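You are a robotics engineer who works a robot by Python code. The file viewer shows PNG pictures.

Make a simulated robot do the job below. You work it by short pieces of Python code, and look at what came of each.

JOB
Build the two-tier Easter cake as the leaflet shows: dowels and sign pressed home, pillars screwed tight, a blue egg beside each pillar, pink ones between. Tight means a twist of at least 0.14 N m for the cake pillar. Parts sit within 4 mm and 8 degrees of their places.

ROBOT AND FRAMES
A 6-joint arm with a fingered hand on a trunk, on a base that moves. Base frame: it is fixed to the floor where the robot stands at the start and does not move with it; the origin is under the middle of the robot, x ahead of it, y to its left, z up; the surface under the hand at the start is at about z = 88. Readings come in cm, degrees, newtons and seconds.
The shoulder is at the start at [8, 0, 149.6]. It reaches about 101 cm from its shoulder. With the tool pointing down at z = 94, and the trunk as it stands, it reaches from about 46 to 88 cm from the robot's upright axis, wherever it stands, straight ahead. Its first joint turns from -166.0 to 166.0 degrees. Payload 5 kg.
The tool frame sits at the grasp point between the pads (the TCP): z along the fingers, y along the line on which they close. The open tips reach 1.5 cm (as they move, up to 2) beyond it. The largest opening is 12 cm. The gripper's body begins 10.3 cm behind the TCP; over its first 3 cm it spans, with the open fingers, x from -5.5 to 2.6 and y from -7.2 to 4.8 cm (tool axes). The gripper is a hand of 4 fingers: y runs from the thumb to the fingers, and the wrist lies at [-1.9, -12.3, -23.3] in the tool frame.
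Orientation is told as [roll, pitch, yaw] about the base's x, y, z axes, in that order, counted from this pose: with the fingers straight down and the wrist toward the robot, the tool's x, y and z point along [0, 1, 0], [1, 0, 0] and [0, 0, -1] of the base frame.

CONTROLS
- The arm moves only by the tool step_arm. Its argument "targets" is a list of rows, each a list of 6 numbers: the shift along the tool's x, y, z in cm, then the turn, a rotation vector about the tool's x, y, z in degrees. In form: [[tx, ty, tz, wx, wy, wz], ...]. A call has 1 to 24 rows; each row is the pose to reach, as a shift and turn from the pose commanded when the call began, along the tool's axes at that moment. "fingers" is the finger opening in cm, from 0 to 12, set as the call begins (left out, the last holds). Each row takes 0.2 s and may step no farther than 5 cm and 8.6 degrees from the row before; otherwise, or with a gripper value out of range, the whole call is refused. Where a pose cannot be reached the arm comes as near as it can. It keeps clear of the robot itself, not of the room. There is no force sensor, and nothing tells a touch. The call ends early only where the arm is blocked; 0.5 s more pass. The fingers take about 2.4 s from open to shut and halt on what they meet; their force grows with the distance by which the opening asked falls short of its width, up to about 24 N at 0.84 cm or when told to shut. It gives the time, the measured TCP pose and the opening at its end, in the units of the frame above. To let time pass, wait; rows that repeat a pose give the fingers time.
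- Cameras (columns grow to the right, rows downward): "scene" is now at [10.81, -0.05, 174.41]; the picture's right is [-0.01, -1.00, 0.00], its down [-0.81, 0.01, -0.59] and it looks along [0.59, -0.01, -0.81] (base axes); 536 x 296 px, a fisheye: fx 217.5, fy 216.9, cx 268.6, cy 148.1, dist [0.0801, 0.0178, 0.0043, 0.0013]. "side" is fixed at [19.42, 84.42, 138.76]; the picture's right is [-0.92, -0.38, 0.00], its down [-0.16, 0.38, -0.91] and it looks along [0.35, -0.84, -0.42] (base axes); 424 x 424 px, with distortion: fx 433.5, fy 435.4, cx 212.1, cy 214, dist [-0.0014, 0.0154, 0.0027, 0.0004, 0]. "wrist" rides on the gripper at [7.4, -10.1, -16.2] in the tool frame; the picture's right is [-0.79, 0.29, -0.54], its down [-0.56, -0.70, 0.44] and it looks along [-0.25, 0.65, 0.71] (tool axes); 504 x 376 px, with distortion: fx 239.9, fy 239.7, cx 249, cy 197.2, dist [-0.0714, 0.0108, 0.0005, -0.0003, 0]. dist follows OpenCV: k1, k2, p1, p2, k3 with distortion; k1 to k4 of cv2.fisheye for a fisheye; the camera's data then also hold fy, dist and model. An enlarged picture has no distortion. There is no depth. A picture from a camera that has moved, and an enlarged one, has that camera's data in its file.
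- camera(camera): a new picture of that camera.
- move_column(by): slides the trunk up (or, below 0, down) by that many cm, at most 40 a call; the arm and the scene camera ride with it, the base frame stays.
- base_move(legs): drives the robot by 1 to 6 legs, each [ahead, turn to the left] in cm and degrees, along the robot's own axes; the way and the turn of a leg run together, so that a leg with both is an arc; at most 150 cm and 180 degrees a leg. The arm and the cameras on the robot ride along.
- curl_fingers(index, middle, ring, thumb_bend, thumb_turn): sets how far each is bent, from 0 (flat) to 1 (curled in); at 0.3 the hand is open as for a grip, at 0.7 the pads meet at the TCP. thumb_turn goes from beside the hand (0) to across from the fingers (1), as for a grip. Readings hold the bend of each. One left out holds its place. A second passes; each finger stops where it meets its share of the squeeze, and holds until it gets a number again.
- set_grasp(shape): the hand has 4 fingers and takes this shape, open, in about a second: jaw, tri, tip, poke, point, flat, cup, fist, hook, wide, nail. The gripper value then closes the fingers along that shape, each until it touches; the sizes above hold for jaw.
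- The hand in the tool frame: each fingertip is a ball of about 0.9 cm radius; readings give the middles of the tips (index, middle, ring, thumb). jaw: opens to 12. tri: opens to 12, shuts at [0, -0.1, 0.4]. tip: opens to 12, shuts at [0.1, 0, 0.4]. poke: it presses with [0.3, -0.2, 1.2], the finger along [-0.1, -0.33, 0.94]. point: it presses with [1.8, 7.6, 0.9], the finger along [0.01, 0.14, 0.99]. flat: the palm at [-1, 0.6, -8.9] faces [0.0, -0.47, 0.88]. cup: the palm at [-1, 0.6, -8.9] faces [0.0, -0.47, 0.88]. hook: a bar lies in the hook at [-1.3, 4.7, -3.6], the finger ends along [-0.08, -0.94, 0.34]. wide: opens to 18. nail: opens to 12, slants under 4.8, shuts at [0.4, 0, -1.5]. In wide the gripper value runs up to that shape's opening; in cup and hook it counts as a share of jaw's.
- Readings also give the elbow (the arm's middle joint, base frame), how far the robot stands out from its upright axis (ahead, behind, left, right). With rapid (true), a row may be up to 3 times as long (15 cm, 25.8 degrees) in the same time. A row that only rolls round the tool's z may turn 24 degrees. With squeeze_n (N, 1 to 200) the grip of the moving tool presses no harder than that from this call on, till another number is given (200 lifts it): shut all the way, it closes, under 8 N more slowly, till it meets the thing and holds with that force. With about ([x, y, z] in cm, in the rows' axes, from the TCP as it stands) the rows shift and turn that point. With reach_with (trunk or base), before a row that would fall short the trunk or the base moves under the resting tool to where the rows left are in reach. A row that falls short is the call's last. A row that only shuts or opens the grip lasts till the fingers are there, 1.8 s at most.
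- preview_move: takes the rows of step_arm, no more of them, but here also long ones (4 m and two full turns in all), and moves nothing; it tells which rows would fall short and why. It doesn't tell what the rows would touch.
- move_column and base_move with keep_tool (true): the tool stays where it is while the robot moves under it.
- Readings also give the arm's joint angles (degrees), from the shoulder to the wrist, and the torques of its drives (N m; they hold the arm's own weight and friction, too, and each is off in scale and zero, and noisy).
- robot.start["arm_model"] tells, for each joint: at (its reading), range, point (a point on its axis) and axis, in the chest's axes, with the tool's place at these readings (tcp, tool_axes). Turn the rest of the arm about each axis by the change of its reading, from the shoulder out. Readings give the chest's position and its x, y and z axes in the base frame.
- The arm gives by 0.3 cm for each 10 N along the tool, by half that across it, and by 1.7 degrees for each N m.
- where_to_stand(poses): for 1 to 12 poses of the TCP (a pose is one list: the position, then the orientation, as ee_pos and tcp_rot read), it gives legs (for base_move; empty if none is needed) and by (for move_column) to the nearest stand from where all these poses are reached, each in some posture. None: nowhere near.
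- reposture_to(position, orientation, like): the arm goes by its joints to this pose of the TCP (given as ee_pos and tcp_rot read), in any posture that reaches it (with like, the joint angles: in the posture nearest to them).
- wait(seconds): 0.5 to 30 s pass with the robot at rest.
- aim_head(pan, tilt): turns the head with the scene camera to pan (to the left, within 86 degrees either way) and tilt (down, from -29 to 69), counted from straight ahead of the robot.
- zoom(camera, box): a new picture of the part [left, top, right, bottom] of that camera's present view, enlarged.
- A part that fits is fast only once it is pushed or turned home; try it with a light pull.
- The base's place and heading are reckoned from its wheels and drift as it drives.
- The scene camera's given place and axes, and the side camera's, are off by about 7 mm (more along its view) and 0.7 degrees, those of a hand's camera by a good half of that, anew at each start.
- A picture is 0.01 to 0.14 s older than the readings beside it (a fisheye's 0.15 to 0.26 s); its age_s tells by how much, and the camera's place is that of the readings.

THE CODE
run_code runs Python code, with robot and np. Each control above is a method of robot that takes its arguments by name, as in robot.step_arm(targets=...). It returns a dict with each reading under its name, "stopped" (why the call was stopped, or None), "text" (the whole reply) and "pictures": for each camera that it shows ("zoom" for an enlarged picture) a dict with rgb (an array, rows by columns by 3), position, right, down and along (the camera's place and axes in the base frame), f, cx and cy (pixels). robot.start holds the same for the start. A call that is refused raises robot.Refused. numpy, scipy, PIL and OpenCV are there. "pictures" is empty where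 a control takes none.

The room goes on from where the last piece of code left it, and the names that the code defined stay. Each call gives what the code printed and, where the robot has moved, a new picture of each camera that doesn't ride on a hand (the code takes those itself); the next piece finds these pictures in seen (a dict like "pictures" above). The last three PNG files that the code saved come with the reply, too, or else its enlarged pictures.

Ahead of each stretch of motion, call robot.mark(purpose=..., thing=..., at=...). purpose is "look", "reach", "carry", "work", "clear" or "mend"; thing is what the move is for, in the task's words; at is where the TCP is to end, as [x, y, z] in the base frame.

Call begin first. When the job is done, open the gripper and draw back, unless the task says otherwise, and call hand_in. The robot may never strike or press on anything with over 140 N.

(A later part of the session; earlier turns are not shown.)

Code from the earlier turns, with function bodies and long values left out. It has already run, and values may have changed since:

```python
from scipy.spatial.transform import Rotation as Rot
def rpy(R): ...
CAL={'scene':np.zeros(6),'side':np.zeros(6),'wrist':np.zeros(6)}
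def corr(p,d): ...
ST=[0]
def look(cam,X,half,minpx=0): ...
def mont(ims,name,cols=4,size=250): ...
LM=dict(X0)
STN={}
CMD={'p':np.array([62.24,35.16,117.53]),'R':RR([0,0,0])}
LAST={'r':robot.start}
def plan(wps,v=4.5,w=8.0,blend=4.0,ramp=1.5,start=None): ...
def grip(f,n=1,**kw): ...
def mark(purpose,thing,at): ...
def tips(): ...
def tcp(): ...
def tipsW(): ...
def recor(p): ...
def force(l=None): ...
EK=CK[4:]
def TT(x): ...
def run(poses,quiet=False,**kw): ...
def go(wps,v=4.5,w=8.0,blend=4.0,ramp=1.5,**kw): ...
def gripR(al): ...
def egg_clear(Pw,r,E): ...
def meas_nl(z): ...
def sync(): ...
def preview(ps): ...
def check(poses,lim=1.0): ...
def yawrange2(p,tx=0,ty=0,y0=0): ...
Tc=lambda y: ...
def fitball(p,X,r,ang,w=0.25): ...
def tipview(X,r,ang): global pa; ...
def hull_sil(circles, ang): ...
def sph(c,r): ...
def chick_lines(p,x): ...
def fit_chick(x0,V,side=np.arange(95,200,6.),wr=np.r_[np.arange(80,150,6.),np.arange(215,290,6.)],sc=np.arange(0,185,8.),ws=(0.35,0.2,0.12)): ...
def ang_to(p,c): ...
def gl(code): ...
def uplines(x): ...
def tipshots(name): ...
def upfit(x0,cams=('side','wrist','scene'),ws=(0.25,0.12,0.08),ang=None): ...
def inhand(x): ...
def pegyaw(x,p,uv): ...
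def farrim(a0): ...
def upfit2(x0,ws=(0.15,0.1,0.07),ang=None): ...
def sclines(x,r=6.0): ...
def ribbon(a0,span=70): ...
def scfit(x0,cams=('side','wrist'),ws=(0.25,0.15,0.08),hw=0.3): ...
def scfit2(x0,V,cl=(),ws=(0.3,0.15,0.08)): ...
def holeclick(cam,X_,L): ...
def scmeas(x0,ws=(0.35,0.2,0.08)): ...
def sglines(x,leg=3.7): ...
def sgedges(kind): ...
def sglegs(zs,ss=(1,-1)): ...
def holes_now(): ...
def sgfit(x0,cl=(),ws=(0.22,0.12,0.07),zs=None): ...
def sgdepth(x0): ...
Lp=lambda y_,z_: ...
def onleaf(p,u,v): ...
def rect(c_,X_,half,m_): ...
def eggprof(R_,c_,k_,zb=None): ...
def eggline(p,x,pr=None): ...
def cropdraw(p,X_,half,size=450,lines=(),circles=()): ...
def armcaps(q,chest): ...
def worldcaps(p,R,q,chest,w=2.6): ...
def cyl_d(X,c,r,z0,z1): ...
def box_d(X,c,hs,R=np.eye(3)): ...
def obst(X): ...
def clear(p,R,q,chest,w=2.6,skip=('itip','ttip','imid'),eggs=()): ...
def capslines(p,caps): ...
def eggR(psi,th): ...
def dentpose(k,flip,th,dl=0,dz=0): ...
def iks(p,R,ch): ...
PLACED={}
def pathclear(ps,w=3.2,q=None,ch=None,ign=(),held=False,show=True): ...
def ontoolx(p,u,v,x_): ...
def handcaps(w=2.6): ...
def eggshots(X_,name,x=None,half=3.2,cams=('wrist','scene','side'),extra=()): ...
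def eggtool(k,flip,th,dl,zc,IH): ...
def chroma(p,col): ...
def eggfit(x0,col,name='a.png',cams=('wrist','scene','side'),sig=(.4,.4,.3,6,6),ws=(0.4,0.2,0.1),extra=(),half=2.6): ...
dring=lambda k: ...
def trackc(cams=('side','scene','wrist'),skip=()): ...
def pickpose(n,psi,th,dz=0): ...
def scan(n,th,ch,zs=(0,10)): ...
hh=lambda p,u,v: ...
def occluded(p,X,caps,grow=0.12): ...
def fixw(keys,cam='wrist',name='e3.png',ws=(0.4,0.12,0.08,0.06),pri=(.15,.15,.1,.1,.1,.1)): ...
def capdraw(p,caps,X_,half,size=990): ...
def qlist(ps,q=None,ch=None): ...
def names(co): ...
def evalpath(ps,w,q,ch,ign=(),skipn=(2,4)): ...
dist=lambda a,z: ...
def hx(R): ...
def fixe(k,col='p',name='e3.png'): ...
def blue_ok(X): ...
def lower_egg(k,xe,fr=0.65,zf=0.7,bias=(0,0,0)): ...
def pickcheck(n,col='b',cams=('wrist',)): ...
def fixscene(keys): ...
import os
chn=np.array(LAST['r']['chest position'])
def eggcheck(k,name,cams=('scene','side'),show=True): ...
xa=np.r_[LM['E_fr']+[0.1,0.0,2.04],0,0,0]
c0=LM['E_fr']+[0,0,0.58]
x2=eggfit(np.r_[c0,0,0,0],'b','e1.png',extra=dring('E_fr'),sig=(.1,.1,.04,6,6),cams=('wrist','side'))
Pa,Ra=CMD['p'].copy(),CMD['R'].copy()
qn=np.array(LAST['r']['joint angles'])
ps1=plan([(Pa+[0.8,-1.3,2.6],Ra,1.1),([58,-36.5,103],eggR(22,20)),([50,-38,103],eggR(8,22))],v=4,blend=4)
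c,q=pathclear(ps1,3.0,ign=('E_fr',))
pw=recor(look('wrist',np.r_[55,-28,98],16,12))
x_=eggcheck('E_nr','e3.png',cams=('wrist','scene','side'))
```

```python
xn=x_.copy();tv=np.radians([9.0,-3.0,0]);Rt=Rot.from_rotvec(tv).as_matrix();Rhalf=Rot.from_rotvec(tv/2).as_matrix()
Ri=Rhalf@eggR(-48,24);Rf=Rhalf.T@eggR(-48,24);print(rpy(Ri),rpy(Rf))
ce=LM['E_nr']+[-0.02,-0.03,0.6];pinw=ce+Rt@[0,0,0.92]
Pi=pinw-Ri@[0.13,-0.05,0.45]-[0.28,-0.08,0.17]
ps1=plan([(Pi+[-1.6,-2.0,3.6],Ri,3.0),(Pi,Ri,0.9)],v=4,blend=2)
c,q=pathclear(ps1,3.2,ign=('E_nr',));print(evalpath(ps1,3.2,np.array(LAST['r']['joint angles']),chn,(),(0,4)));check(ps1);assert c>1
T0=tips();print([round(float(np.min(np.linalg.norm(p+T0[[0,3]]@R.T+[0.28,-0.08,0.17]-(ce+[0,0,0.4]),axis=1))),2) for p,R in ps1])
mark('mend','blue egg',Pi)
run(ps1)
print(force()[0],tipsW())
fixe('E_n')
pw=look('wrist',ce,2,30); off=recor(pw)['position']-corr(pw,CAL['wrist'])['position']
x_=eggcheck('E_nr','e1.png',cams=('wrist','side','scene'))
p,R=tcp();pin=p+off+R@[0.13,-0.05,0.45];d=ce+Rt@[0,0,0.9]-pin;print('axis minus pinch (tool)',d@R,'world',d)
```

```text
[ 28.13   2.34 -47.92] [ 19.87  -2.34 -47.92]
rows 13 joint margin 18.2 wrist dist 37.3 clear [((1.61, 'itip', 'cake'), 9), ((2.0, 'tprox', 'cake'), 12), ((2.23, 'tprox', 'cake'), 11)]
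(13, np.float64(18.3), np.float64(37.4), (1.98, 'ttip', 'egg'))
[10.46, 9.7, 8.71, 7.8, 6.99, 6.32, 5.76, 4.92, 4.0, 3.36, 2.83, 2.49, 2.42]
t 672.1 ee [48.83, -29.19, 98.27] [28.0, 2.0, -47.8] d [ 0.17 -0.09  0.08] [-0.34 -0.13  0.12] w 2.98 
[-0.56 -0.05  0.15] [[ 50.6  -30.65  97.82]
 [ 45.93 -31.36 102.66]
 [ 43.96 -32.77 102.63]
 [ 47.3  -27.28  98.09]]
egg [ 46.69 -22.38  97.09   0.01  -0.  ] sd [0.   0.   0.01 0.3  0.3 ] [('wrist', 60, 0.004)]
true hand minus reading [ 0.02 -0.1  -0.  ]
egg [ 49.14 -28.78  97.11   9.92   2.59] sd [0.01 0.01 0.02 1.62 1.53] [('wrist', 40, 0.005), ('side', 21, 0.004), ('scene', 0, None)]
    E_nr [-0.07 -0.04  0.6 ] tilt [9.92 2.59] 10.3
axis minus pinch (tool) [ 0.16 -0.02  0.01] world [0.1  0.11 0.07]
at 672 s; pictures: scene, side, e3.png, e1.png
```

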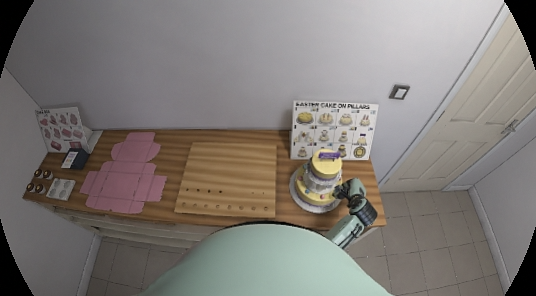

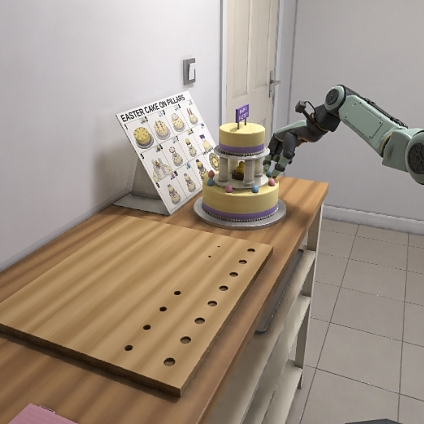

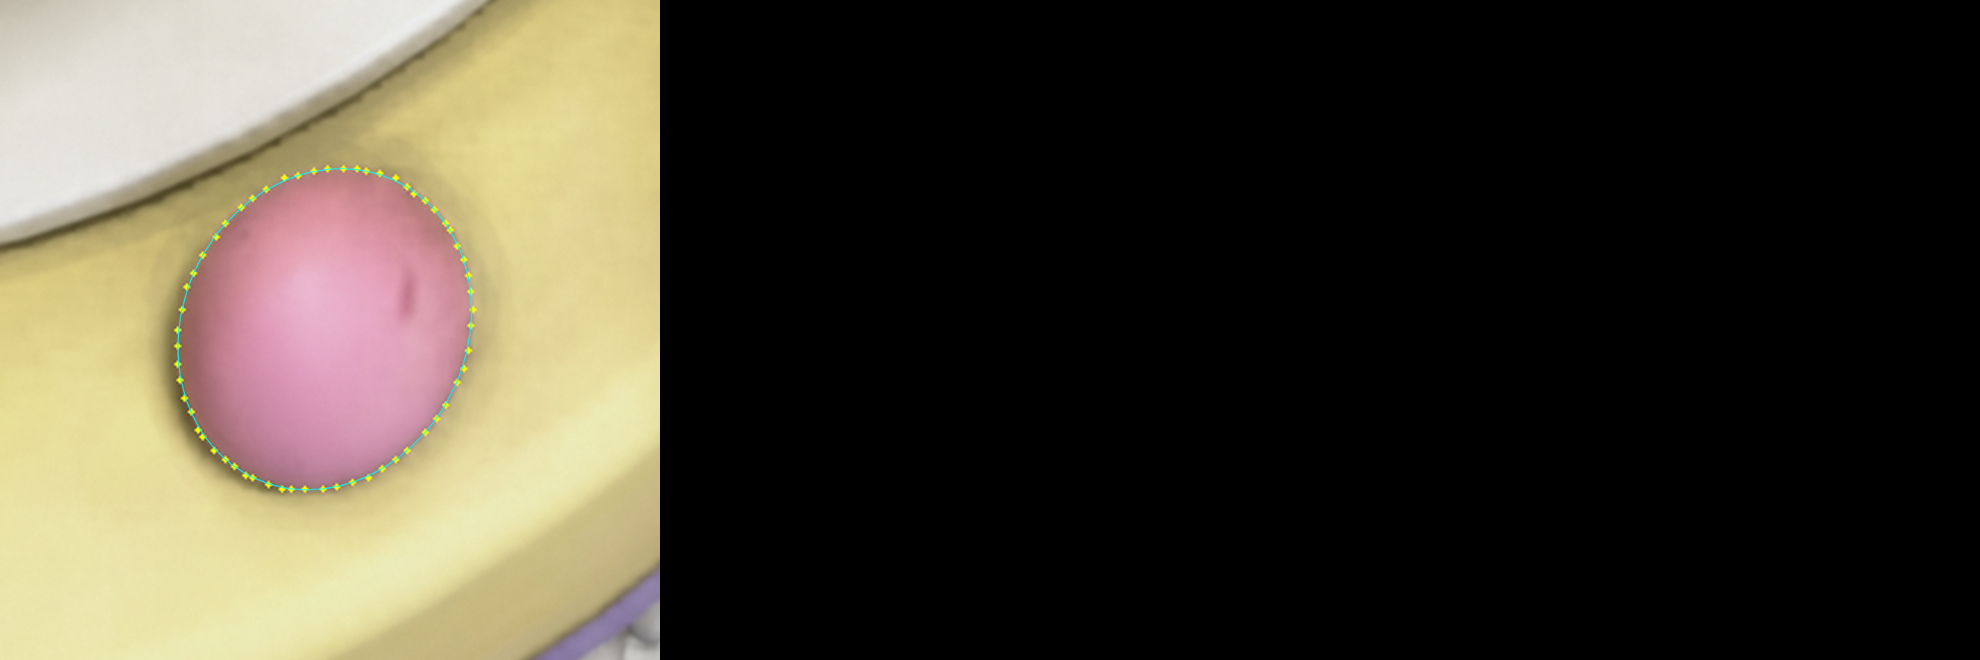

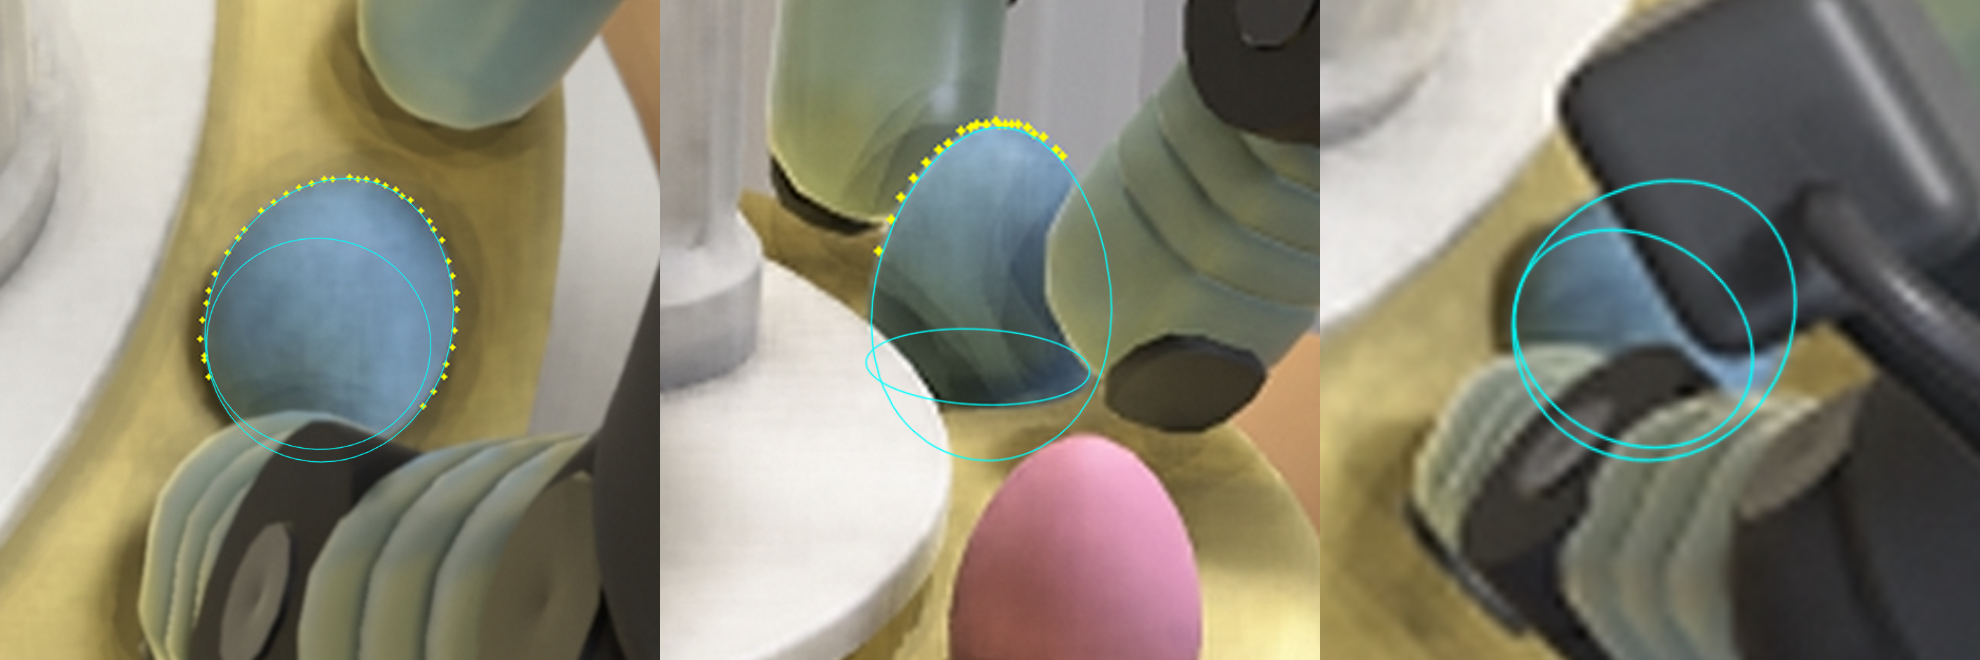

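```python
Pi=CMD['p']+0.07*hx(Ri)
run([(Pi,Ri)]*5,fingers=0.65,squeeze_n=3)
print(force()[0],tips())
fixe('E_n')
x_=eggfit(np.r_[ce,9,0,0],'b','e1.png',extra=dring('E_nr'),sig=(.1,.1,.04,8,8),cams=('wrist','side','scene'));print(x_[:3]-LM['E_nr'])
```

```text
t 673.8 ee [48.85, -29.1, 98.38] [28.1, 2.0, -47.8] d [ 0.13 -0.04  0.19] [-0.27 -0.21  0.12] w 0.87 
[-0.5  -0.36  1.33] [[ 0.18  1.5   0.48]
 [-1.21 -0.41 -6.2 ]
 [-3.3  -0.71 -7.04]
 [ 0.   -1.65  0.41]]
egg [ 46.5  -22.36  97.09   0.01  -0.01] sd [0.   0.   0.01 0.3  0.3 ] [('wrist', 60, 0.003)]
true hand minus reading [ 0.2  -0.12  0.04]
egg [ 49.31 -28.82  97.15   6.68   8.98] sd [0.04 0.03 0.02 3.35 3.32] [('wrist', 27, 0.007), ('side', 16, 0.003), ('scene', 0, None)]
[ 0.1  -0.07  0.64]
at 674 s; pictures: scene, side, e3.png, e1.png
```

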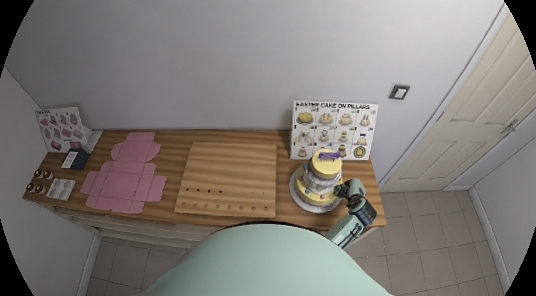

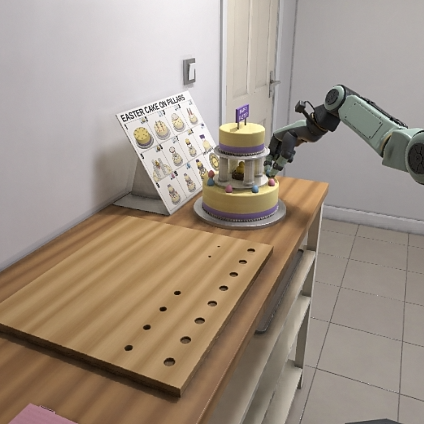

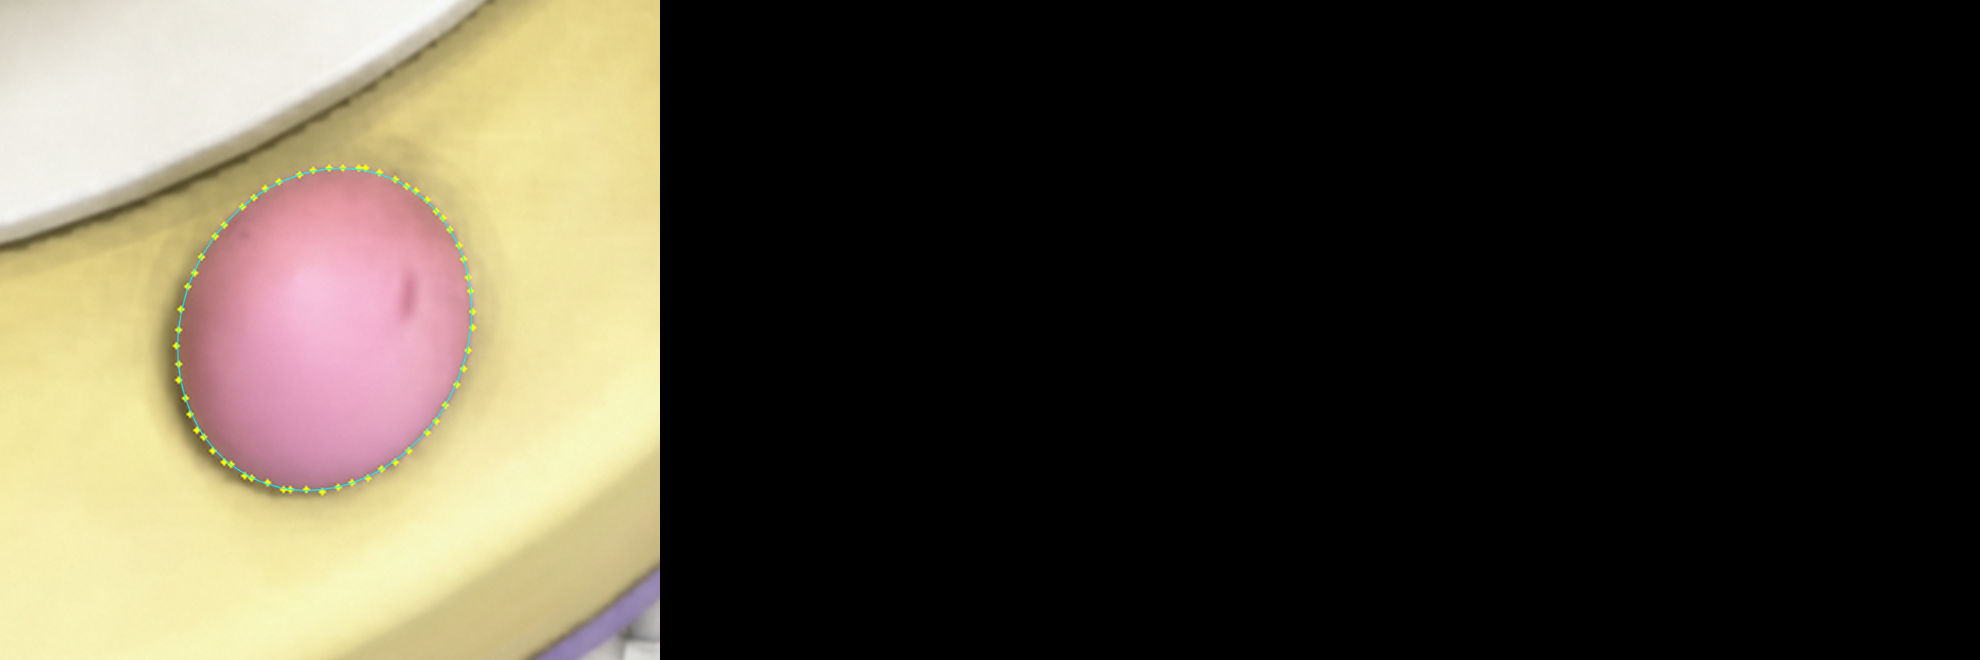

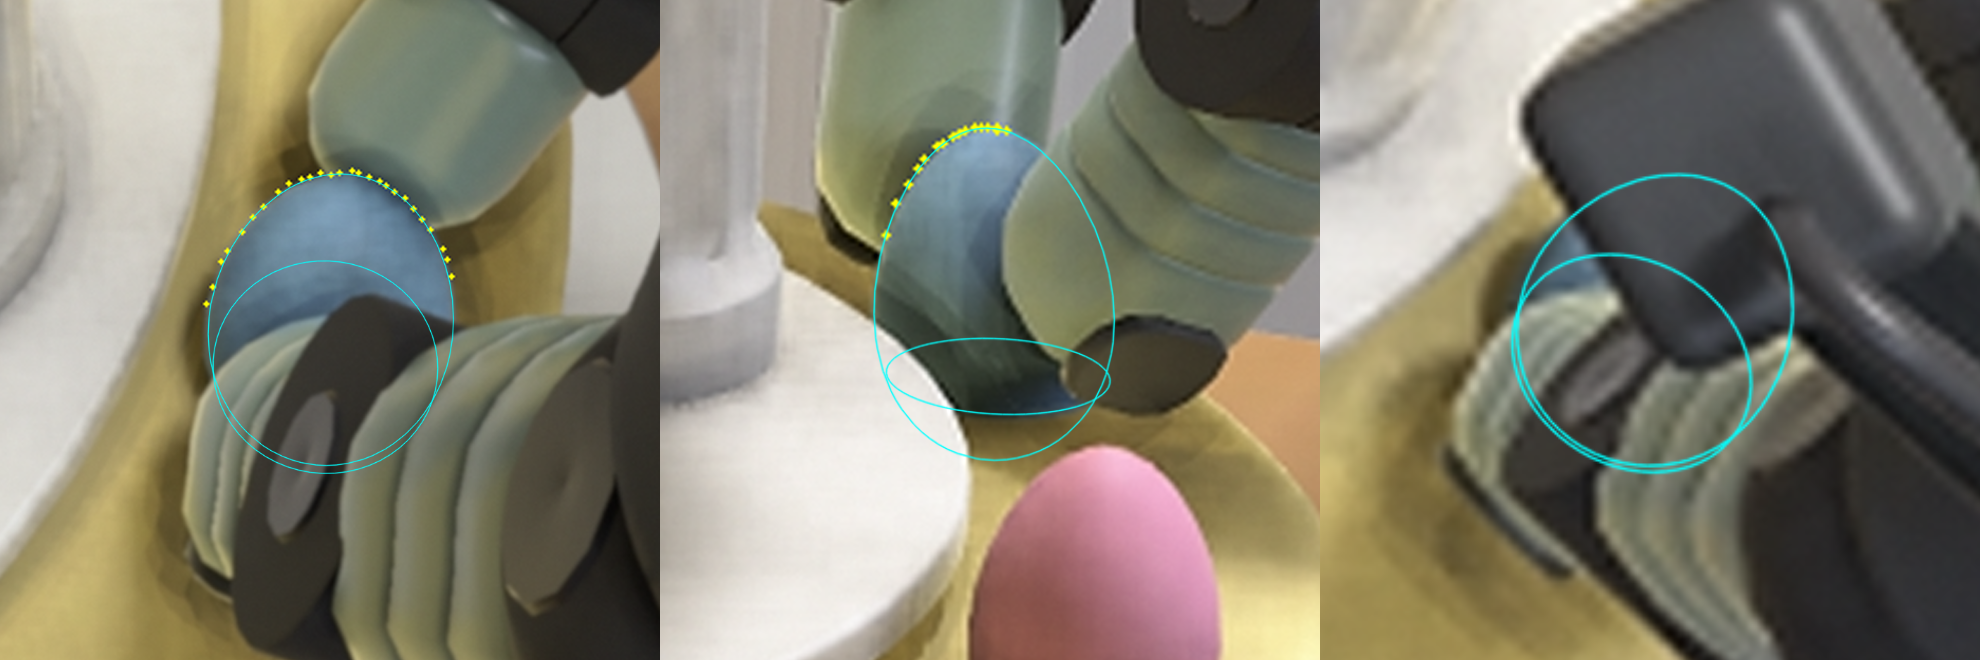

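```python
t_,Re=TT(x_);top=t_+Re@[0,0,0.9];print(top-LM['E_nr'])
Q=Rot.from_rotvec(-np.radians([6.0,5.5,0])).as_matrix()
tgt=LM['E_nr']+[-0.03,0.0,0.60+0.9]
P2=tgt+Q@(CMD['p']-top);R2=Q@CMD['R'];print(P2-CMD['p'],rpy(R2))
print(pathclear([(P2,R2)],1.2,ign=('E_nr',)))
go([(P2,R2,0.15)],w=2.5)
print(force()[0],tipsW())
fixe('E_n')
x_=eggfit(np.r_[ce,0,0,0],'b','e1.png',extra=dring('E_nr'),sig=(.1,.1,.04,8,8),cams=('wrist','side','scene'));print(x_[:3]-LM['E_nr'])
t_,Re=TT(x_);print('top',t_+Re@[0,0,0.9]-LM['E_nr'])
```

```text
[ 0.24 -0.18  1.52]
[-0.28  0.19 -0.08] [ 28.19  -5.8  -47.92]
rows 1 joint margin 42.4 wrist dist 34.2 clear [((1.47, 'tprox', 'cake'), 0)]
(1.47, array([ 51.31,  -5.32,   0.  , 104.57,  29.5 , -57.65,  -1.55]))
t 675.1 ee [48.51, -28.92, 98.46] [28.2, -6.1, -47.8] d [ 0.08 -0.05  0.35] [-0.21 -0.21  0.12] w 0.86 
[-1.58  0.17  4.9 ] [[ 49.82 -29.79  98.28]
 [ 44.9  -30.99 103.43]
 [ 42.97 -32.22 103.06]
 [ 47.67 -27.66  97.97]]
egg [ 46.65 -22.39  97.09   0.08   0.  ] sd [0.01 0.   0.01 0.33 0.29] [('wrist', 60, 0.006)]
true hand minus reading [ 0.05 -0.09  0.02]
egg [ 49.15 -28.73  97.14   0.62   4.37] sd [0.03 0.02 0.03 2.83 2.96] [('wrist', 26, 0.01), ('side', 17, 0.001), ('scene', 24, 0.032)]
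[-0.06  0.01  0.62]
top [0.01 0.   1.52]
at 675 s; pictures: scene, side, e3.png, e1.png
```

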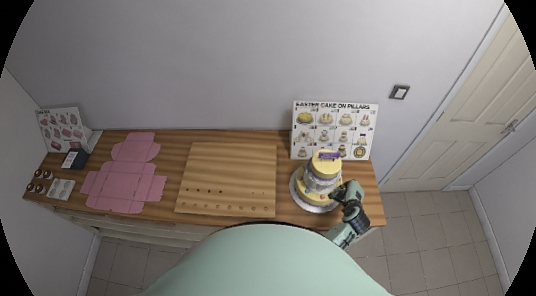

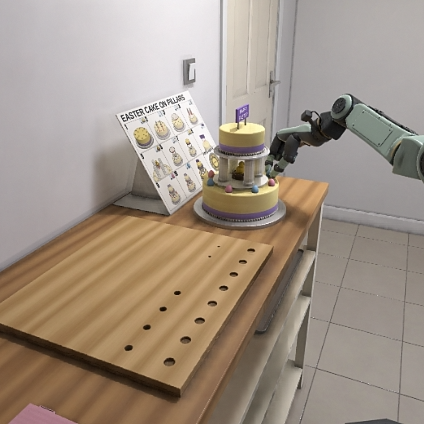

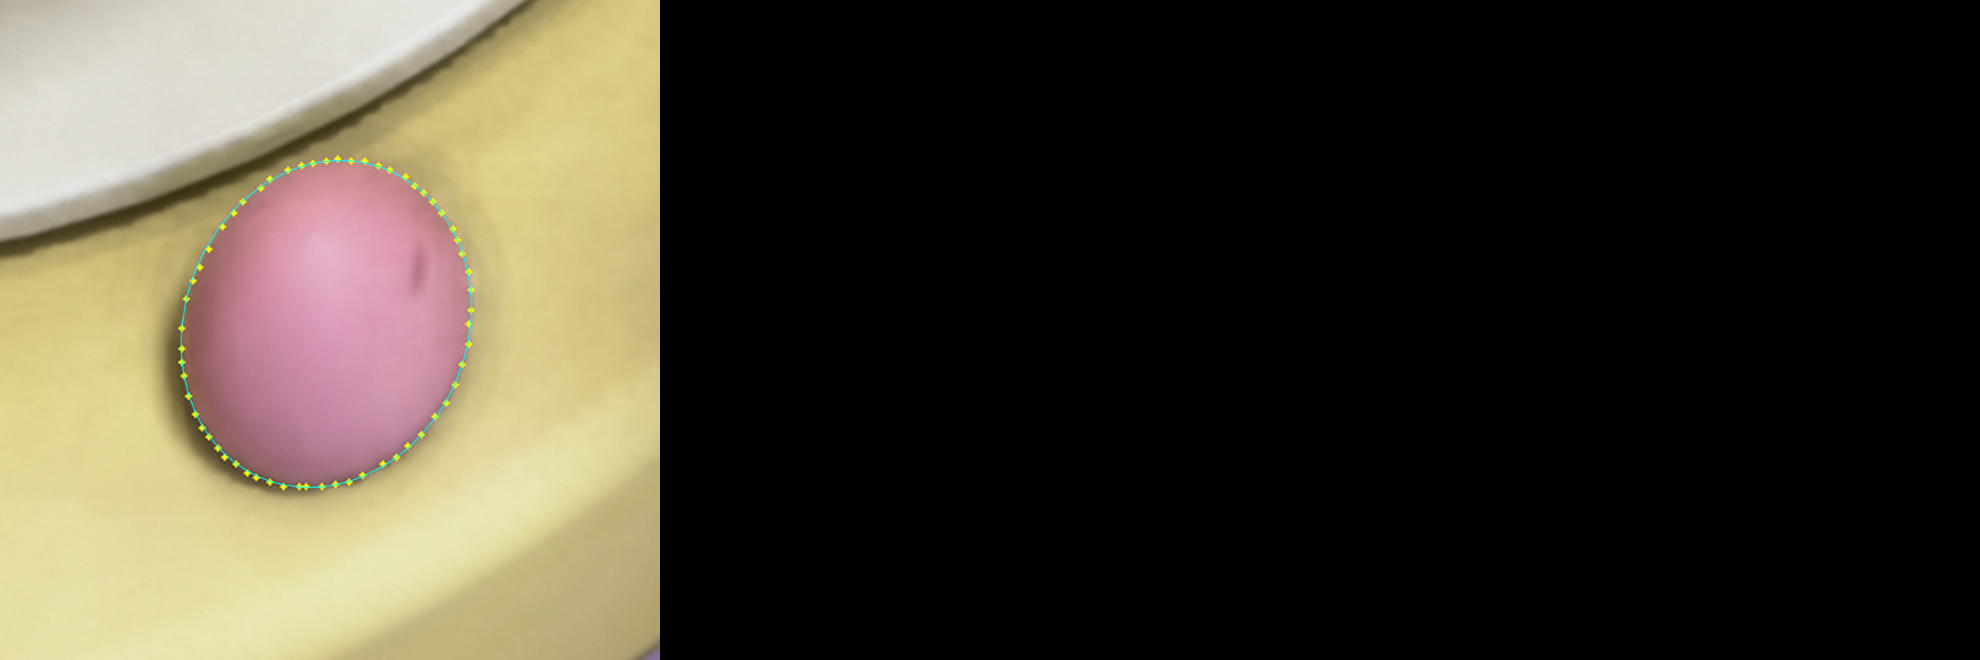

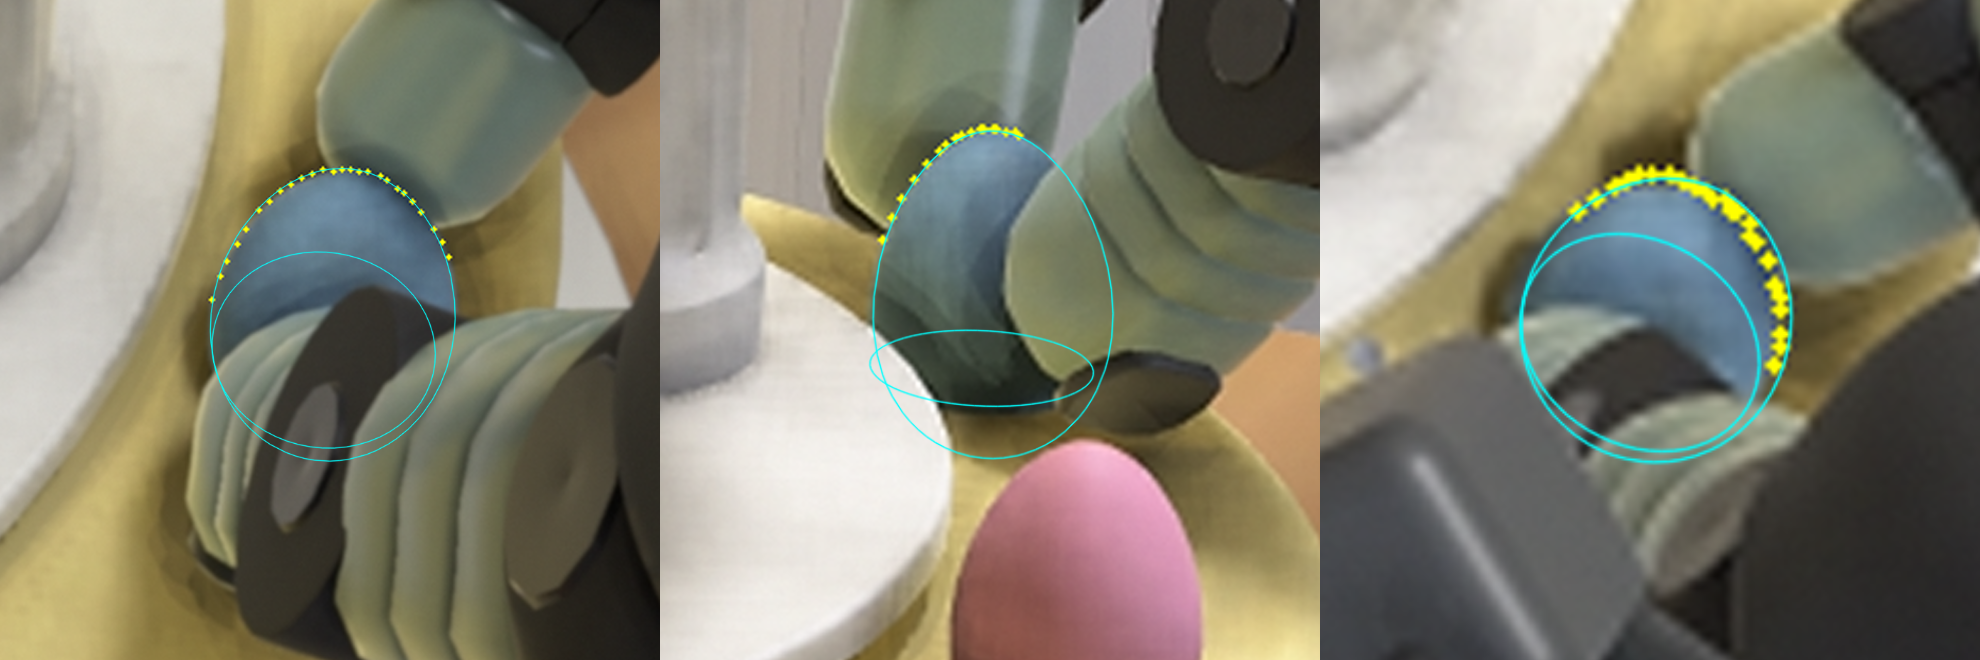

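```python
run([(CMD['p']+[0,0,0.15],CMD['R'])]*4,fingers=2.8)
print(force()[0])
fixe('E_n')
x_=eggcheck('E_nr','e1.png',cams=('wrist','side','scene'))
t_,Re=TT(x_);print('top',t_+Re@[0,0,0.9]-LM['E_nr'])
```

```text
t 676.3 ee [48.52, -28.9, 98.46] [28.1, -6.1, -47.8] d [ 0.09 -0.03  0.2 ] [-0.28 -0.14  0.11] w 2.71 
[ 1.45 -0.87  1.22]
egg [ 46.55 -22.36  97.09   0.07   0.02] sd [0.01 0.   0.01 0.32 0.3 ] [('wrist', 60, 0.004)]
true hand minus reading [ 0.13 -0.12  0.06]
egg [ 49.13 -28.74  97.04   0.89   4.66] sd [0.02 0.02 0.02 2.71 2.34] [('wrist', 35, 0.012), ('side', 22, 0.004), ('scene', 30, 0.087)]
    E_nr [-0.08 -0.    0.53] tilt [0.89 4.66] 4.7
top [-0.   -0.01  1.43]
at 676 s; pictures: scene, side, e3.png, e1.png
```

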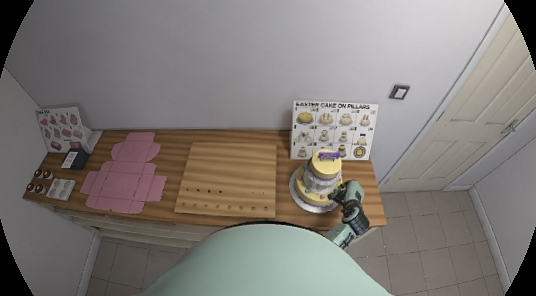

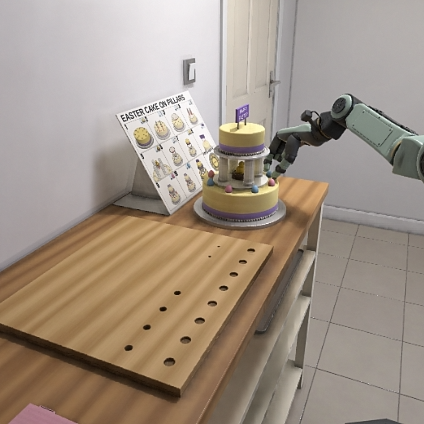

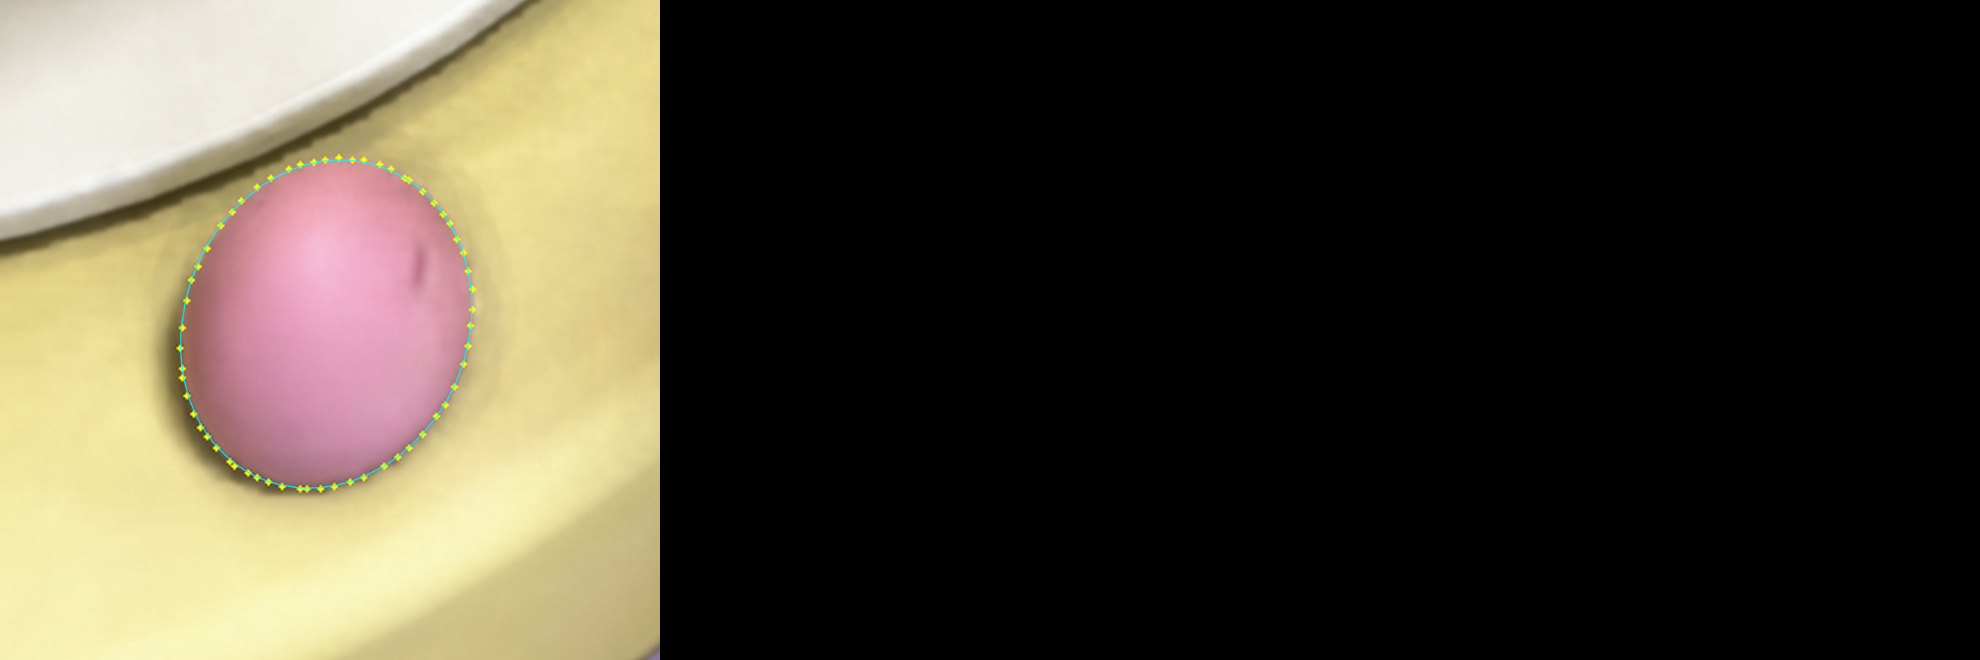

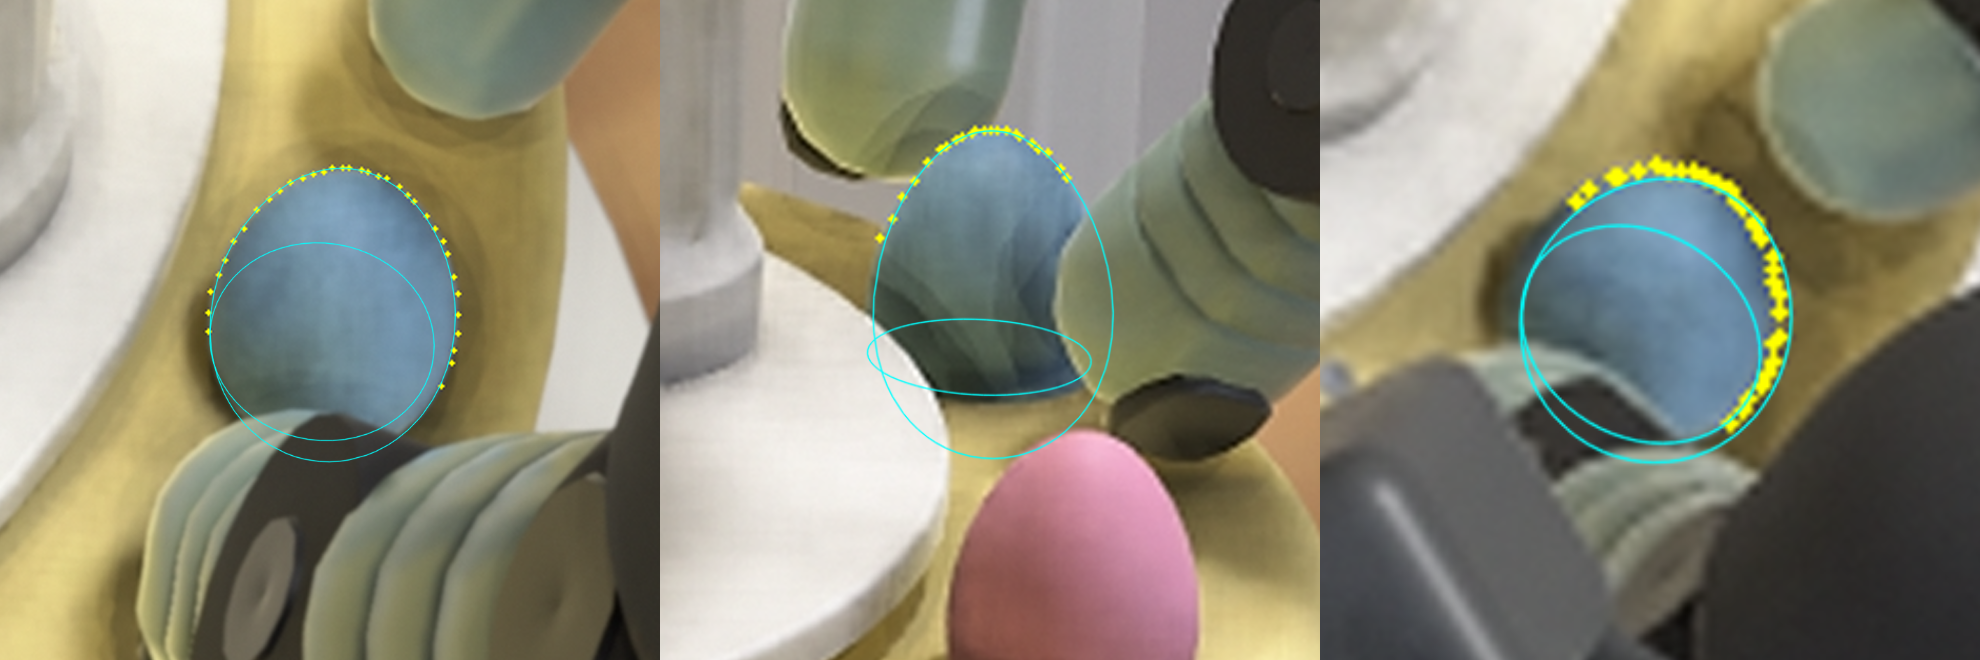

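```python
Pa,Ra=CMD['p'].copy(),CMD['R'].copy()
ps1=plan([(Pa-Ra[:,2]*2.8+[-0.2,-0.3,0],Ra,1.1),([42.5,-35,105],eggR(-30,24)),([39,-40,110],eggR(-10,18))],v=4,blend=3)
c,q=pathclear(ps1,3.0,ign=('E_nr',));check(ps1);assert c>1
qn=np.array(LAST['r']['joint angles']);print(len(ps1),evalpath(ps1,8.0,qn,chn,(),(6,0)))
mark('clear','blue egg',ps1[-1][0])
run(ps1[:6],quiet=True);run(ps1[6:],fingers=8)
def fixscene(keys):
    STN[('scene',ST[0])]=np.zeros(6);ds=[]
    for k in keys:
        x_=eggfit(np.r_[PLACED[k],0,0,0],'b' if len(k)==4 else 'p','e4.png',sig=(.4,.4,.01,.3,.3),cams=('scene',));ds.append(PLACED[k]-x_[:3])
    p=look('scene',PLACED[keys[0]],3,14);Rc=np.stack([p['right0'],p['down0'],p['along0']],1);d=np.mean(ds,0)
    STN[('scene',ST[0])]=np.r_[Rc.T@d,0,0,0];print('scene offsets',np.round(ds,2));os.remove('e4.png')
fixscene(['E_n','E_nl']);fixe('E_n')
x_=eggcheck('E_nr','e1.png',cams=('wrist','scene','side'))
x_=eggcheck('E_nr','e2.png',cams=('scene','side'))
```

```text
rows 9 joint margin 8.8 wrist dist 34.3 clear [((1.04, 'ttip', 'cake'), 1), ((1.84, 'tprox', 'cake'), 0), ((2.3, 'ttip', 'cake'), 2)]
9 (9, np.float64(8.8), np.float64(34.3), (11.04, 'itip', 'uplate'))
t 679.1 ee [39.02, -39.94, 110.16] [17.7, -0.4, -9.9] d [0.02 0.06 0.16] [-0.36 -0.34  0.1 ] w 7.45 
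egg [ 46.72 -22.36  97.09   0.    -0.07] sd [0.01 0.01 0.01 0.3  0.32] [('scene', 60, 0.013)]
egg [ 49.41 -16.17  97.09   0.11   0.01] sd [0.01 0.01 0.01 0.37 0.3 ] [('scene', 60, 0.015)]
scene offsets [[-0.01 -0.13  0.  ]
 [-0.05 -0.13 -0.  ]]
egg [ 46.58 -22.41  97.09   3.55   0.17] sd [0.01 0.01 0.01 1.14 0.46] [('wrist', 51, 0.009)]
true hand minus reading [ 0.11 -0.09  0.02]
egg [ 49.1  -28.71  97.13   0.43   1.17] sd [0.01 0.   0.01 1.06 1.06] [('wrist', 54, 0.011), ('scene', 60, 0.012), ('side', 32, 0.024)]
    E_nr [-0.12  0.03  0.61] tilt [0.43 1.17] 1.2
egg [ 49.13 -28.74  97.07  -0.03   1.95] sd [0.01 0.01 0.02 1.87 1.37] [('scene', 52, 0.015), ('side', 31, 0.015)]
    E_nr [-0.08  0.01  0.55] tilt [-0.03  1.95] 2.0
at 679 s; pictures: scene, side, e3.png, e1.png, e2.png
```

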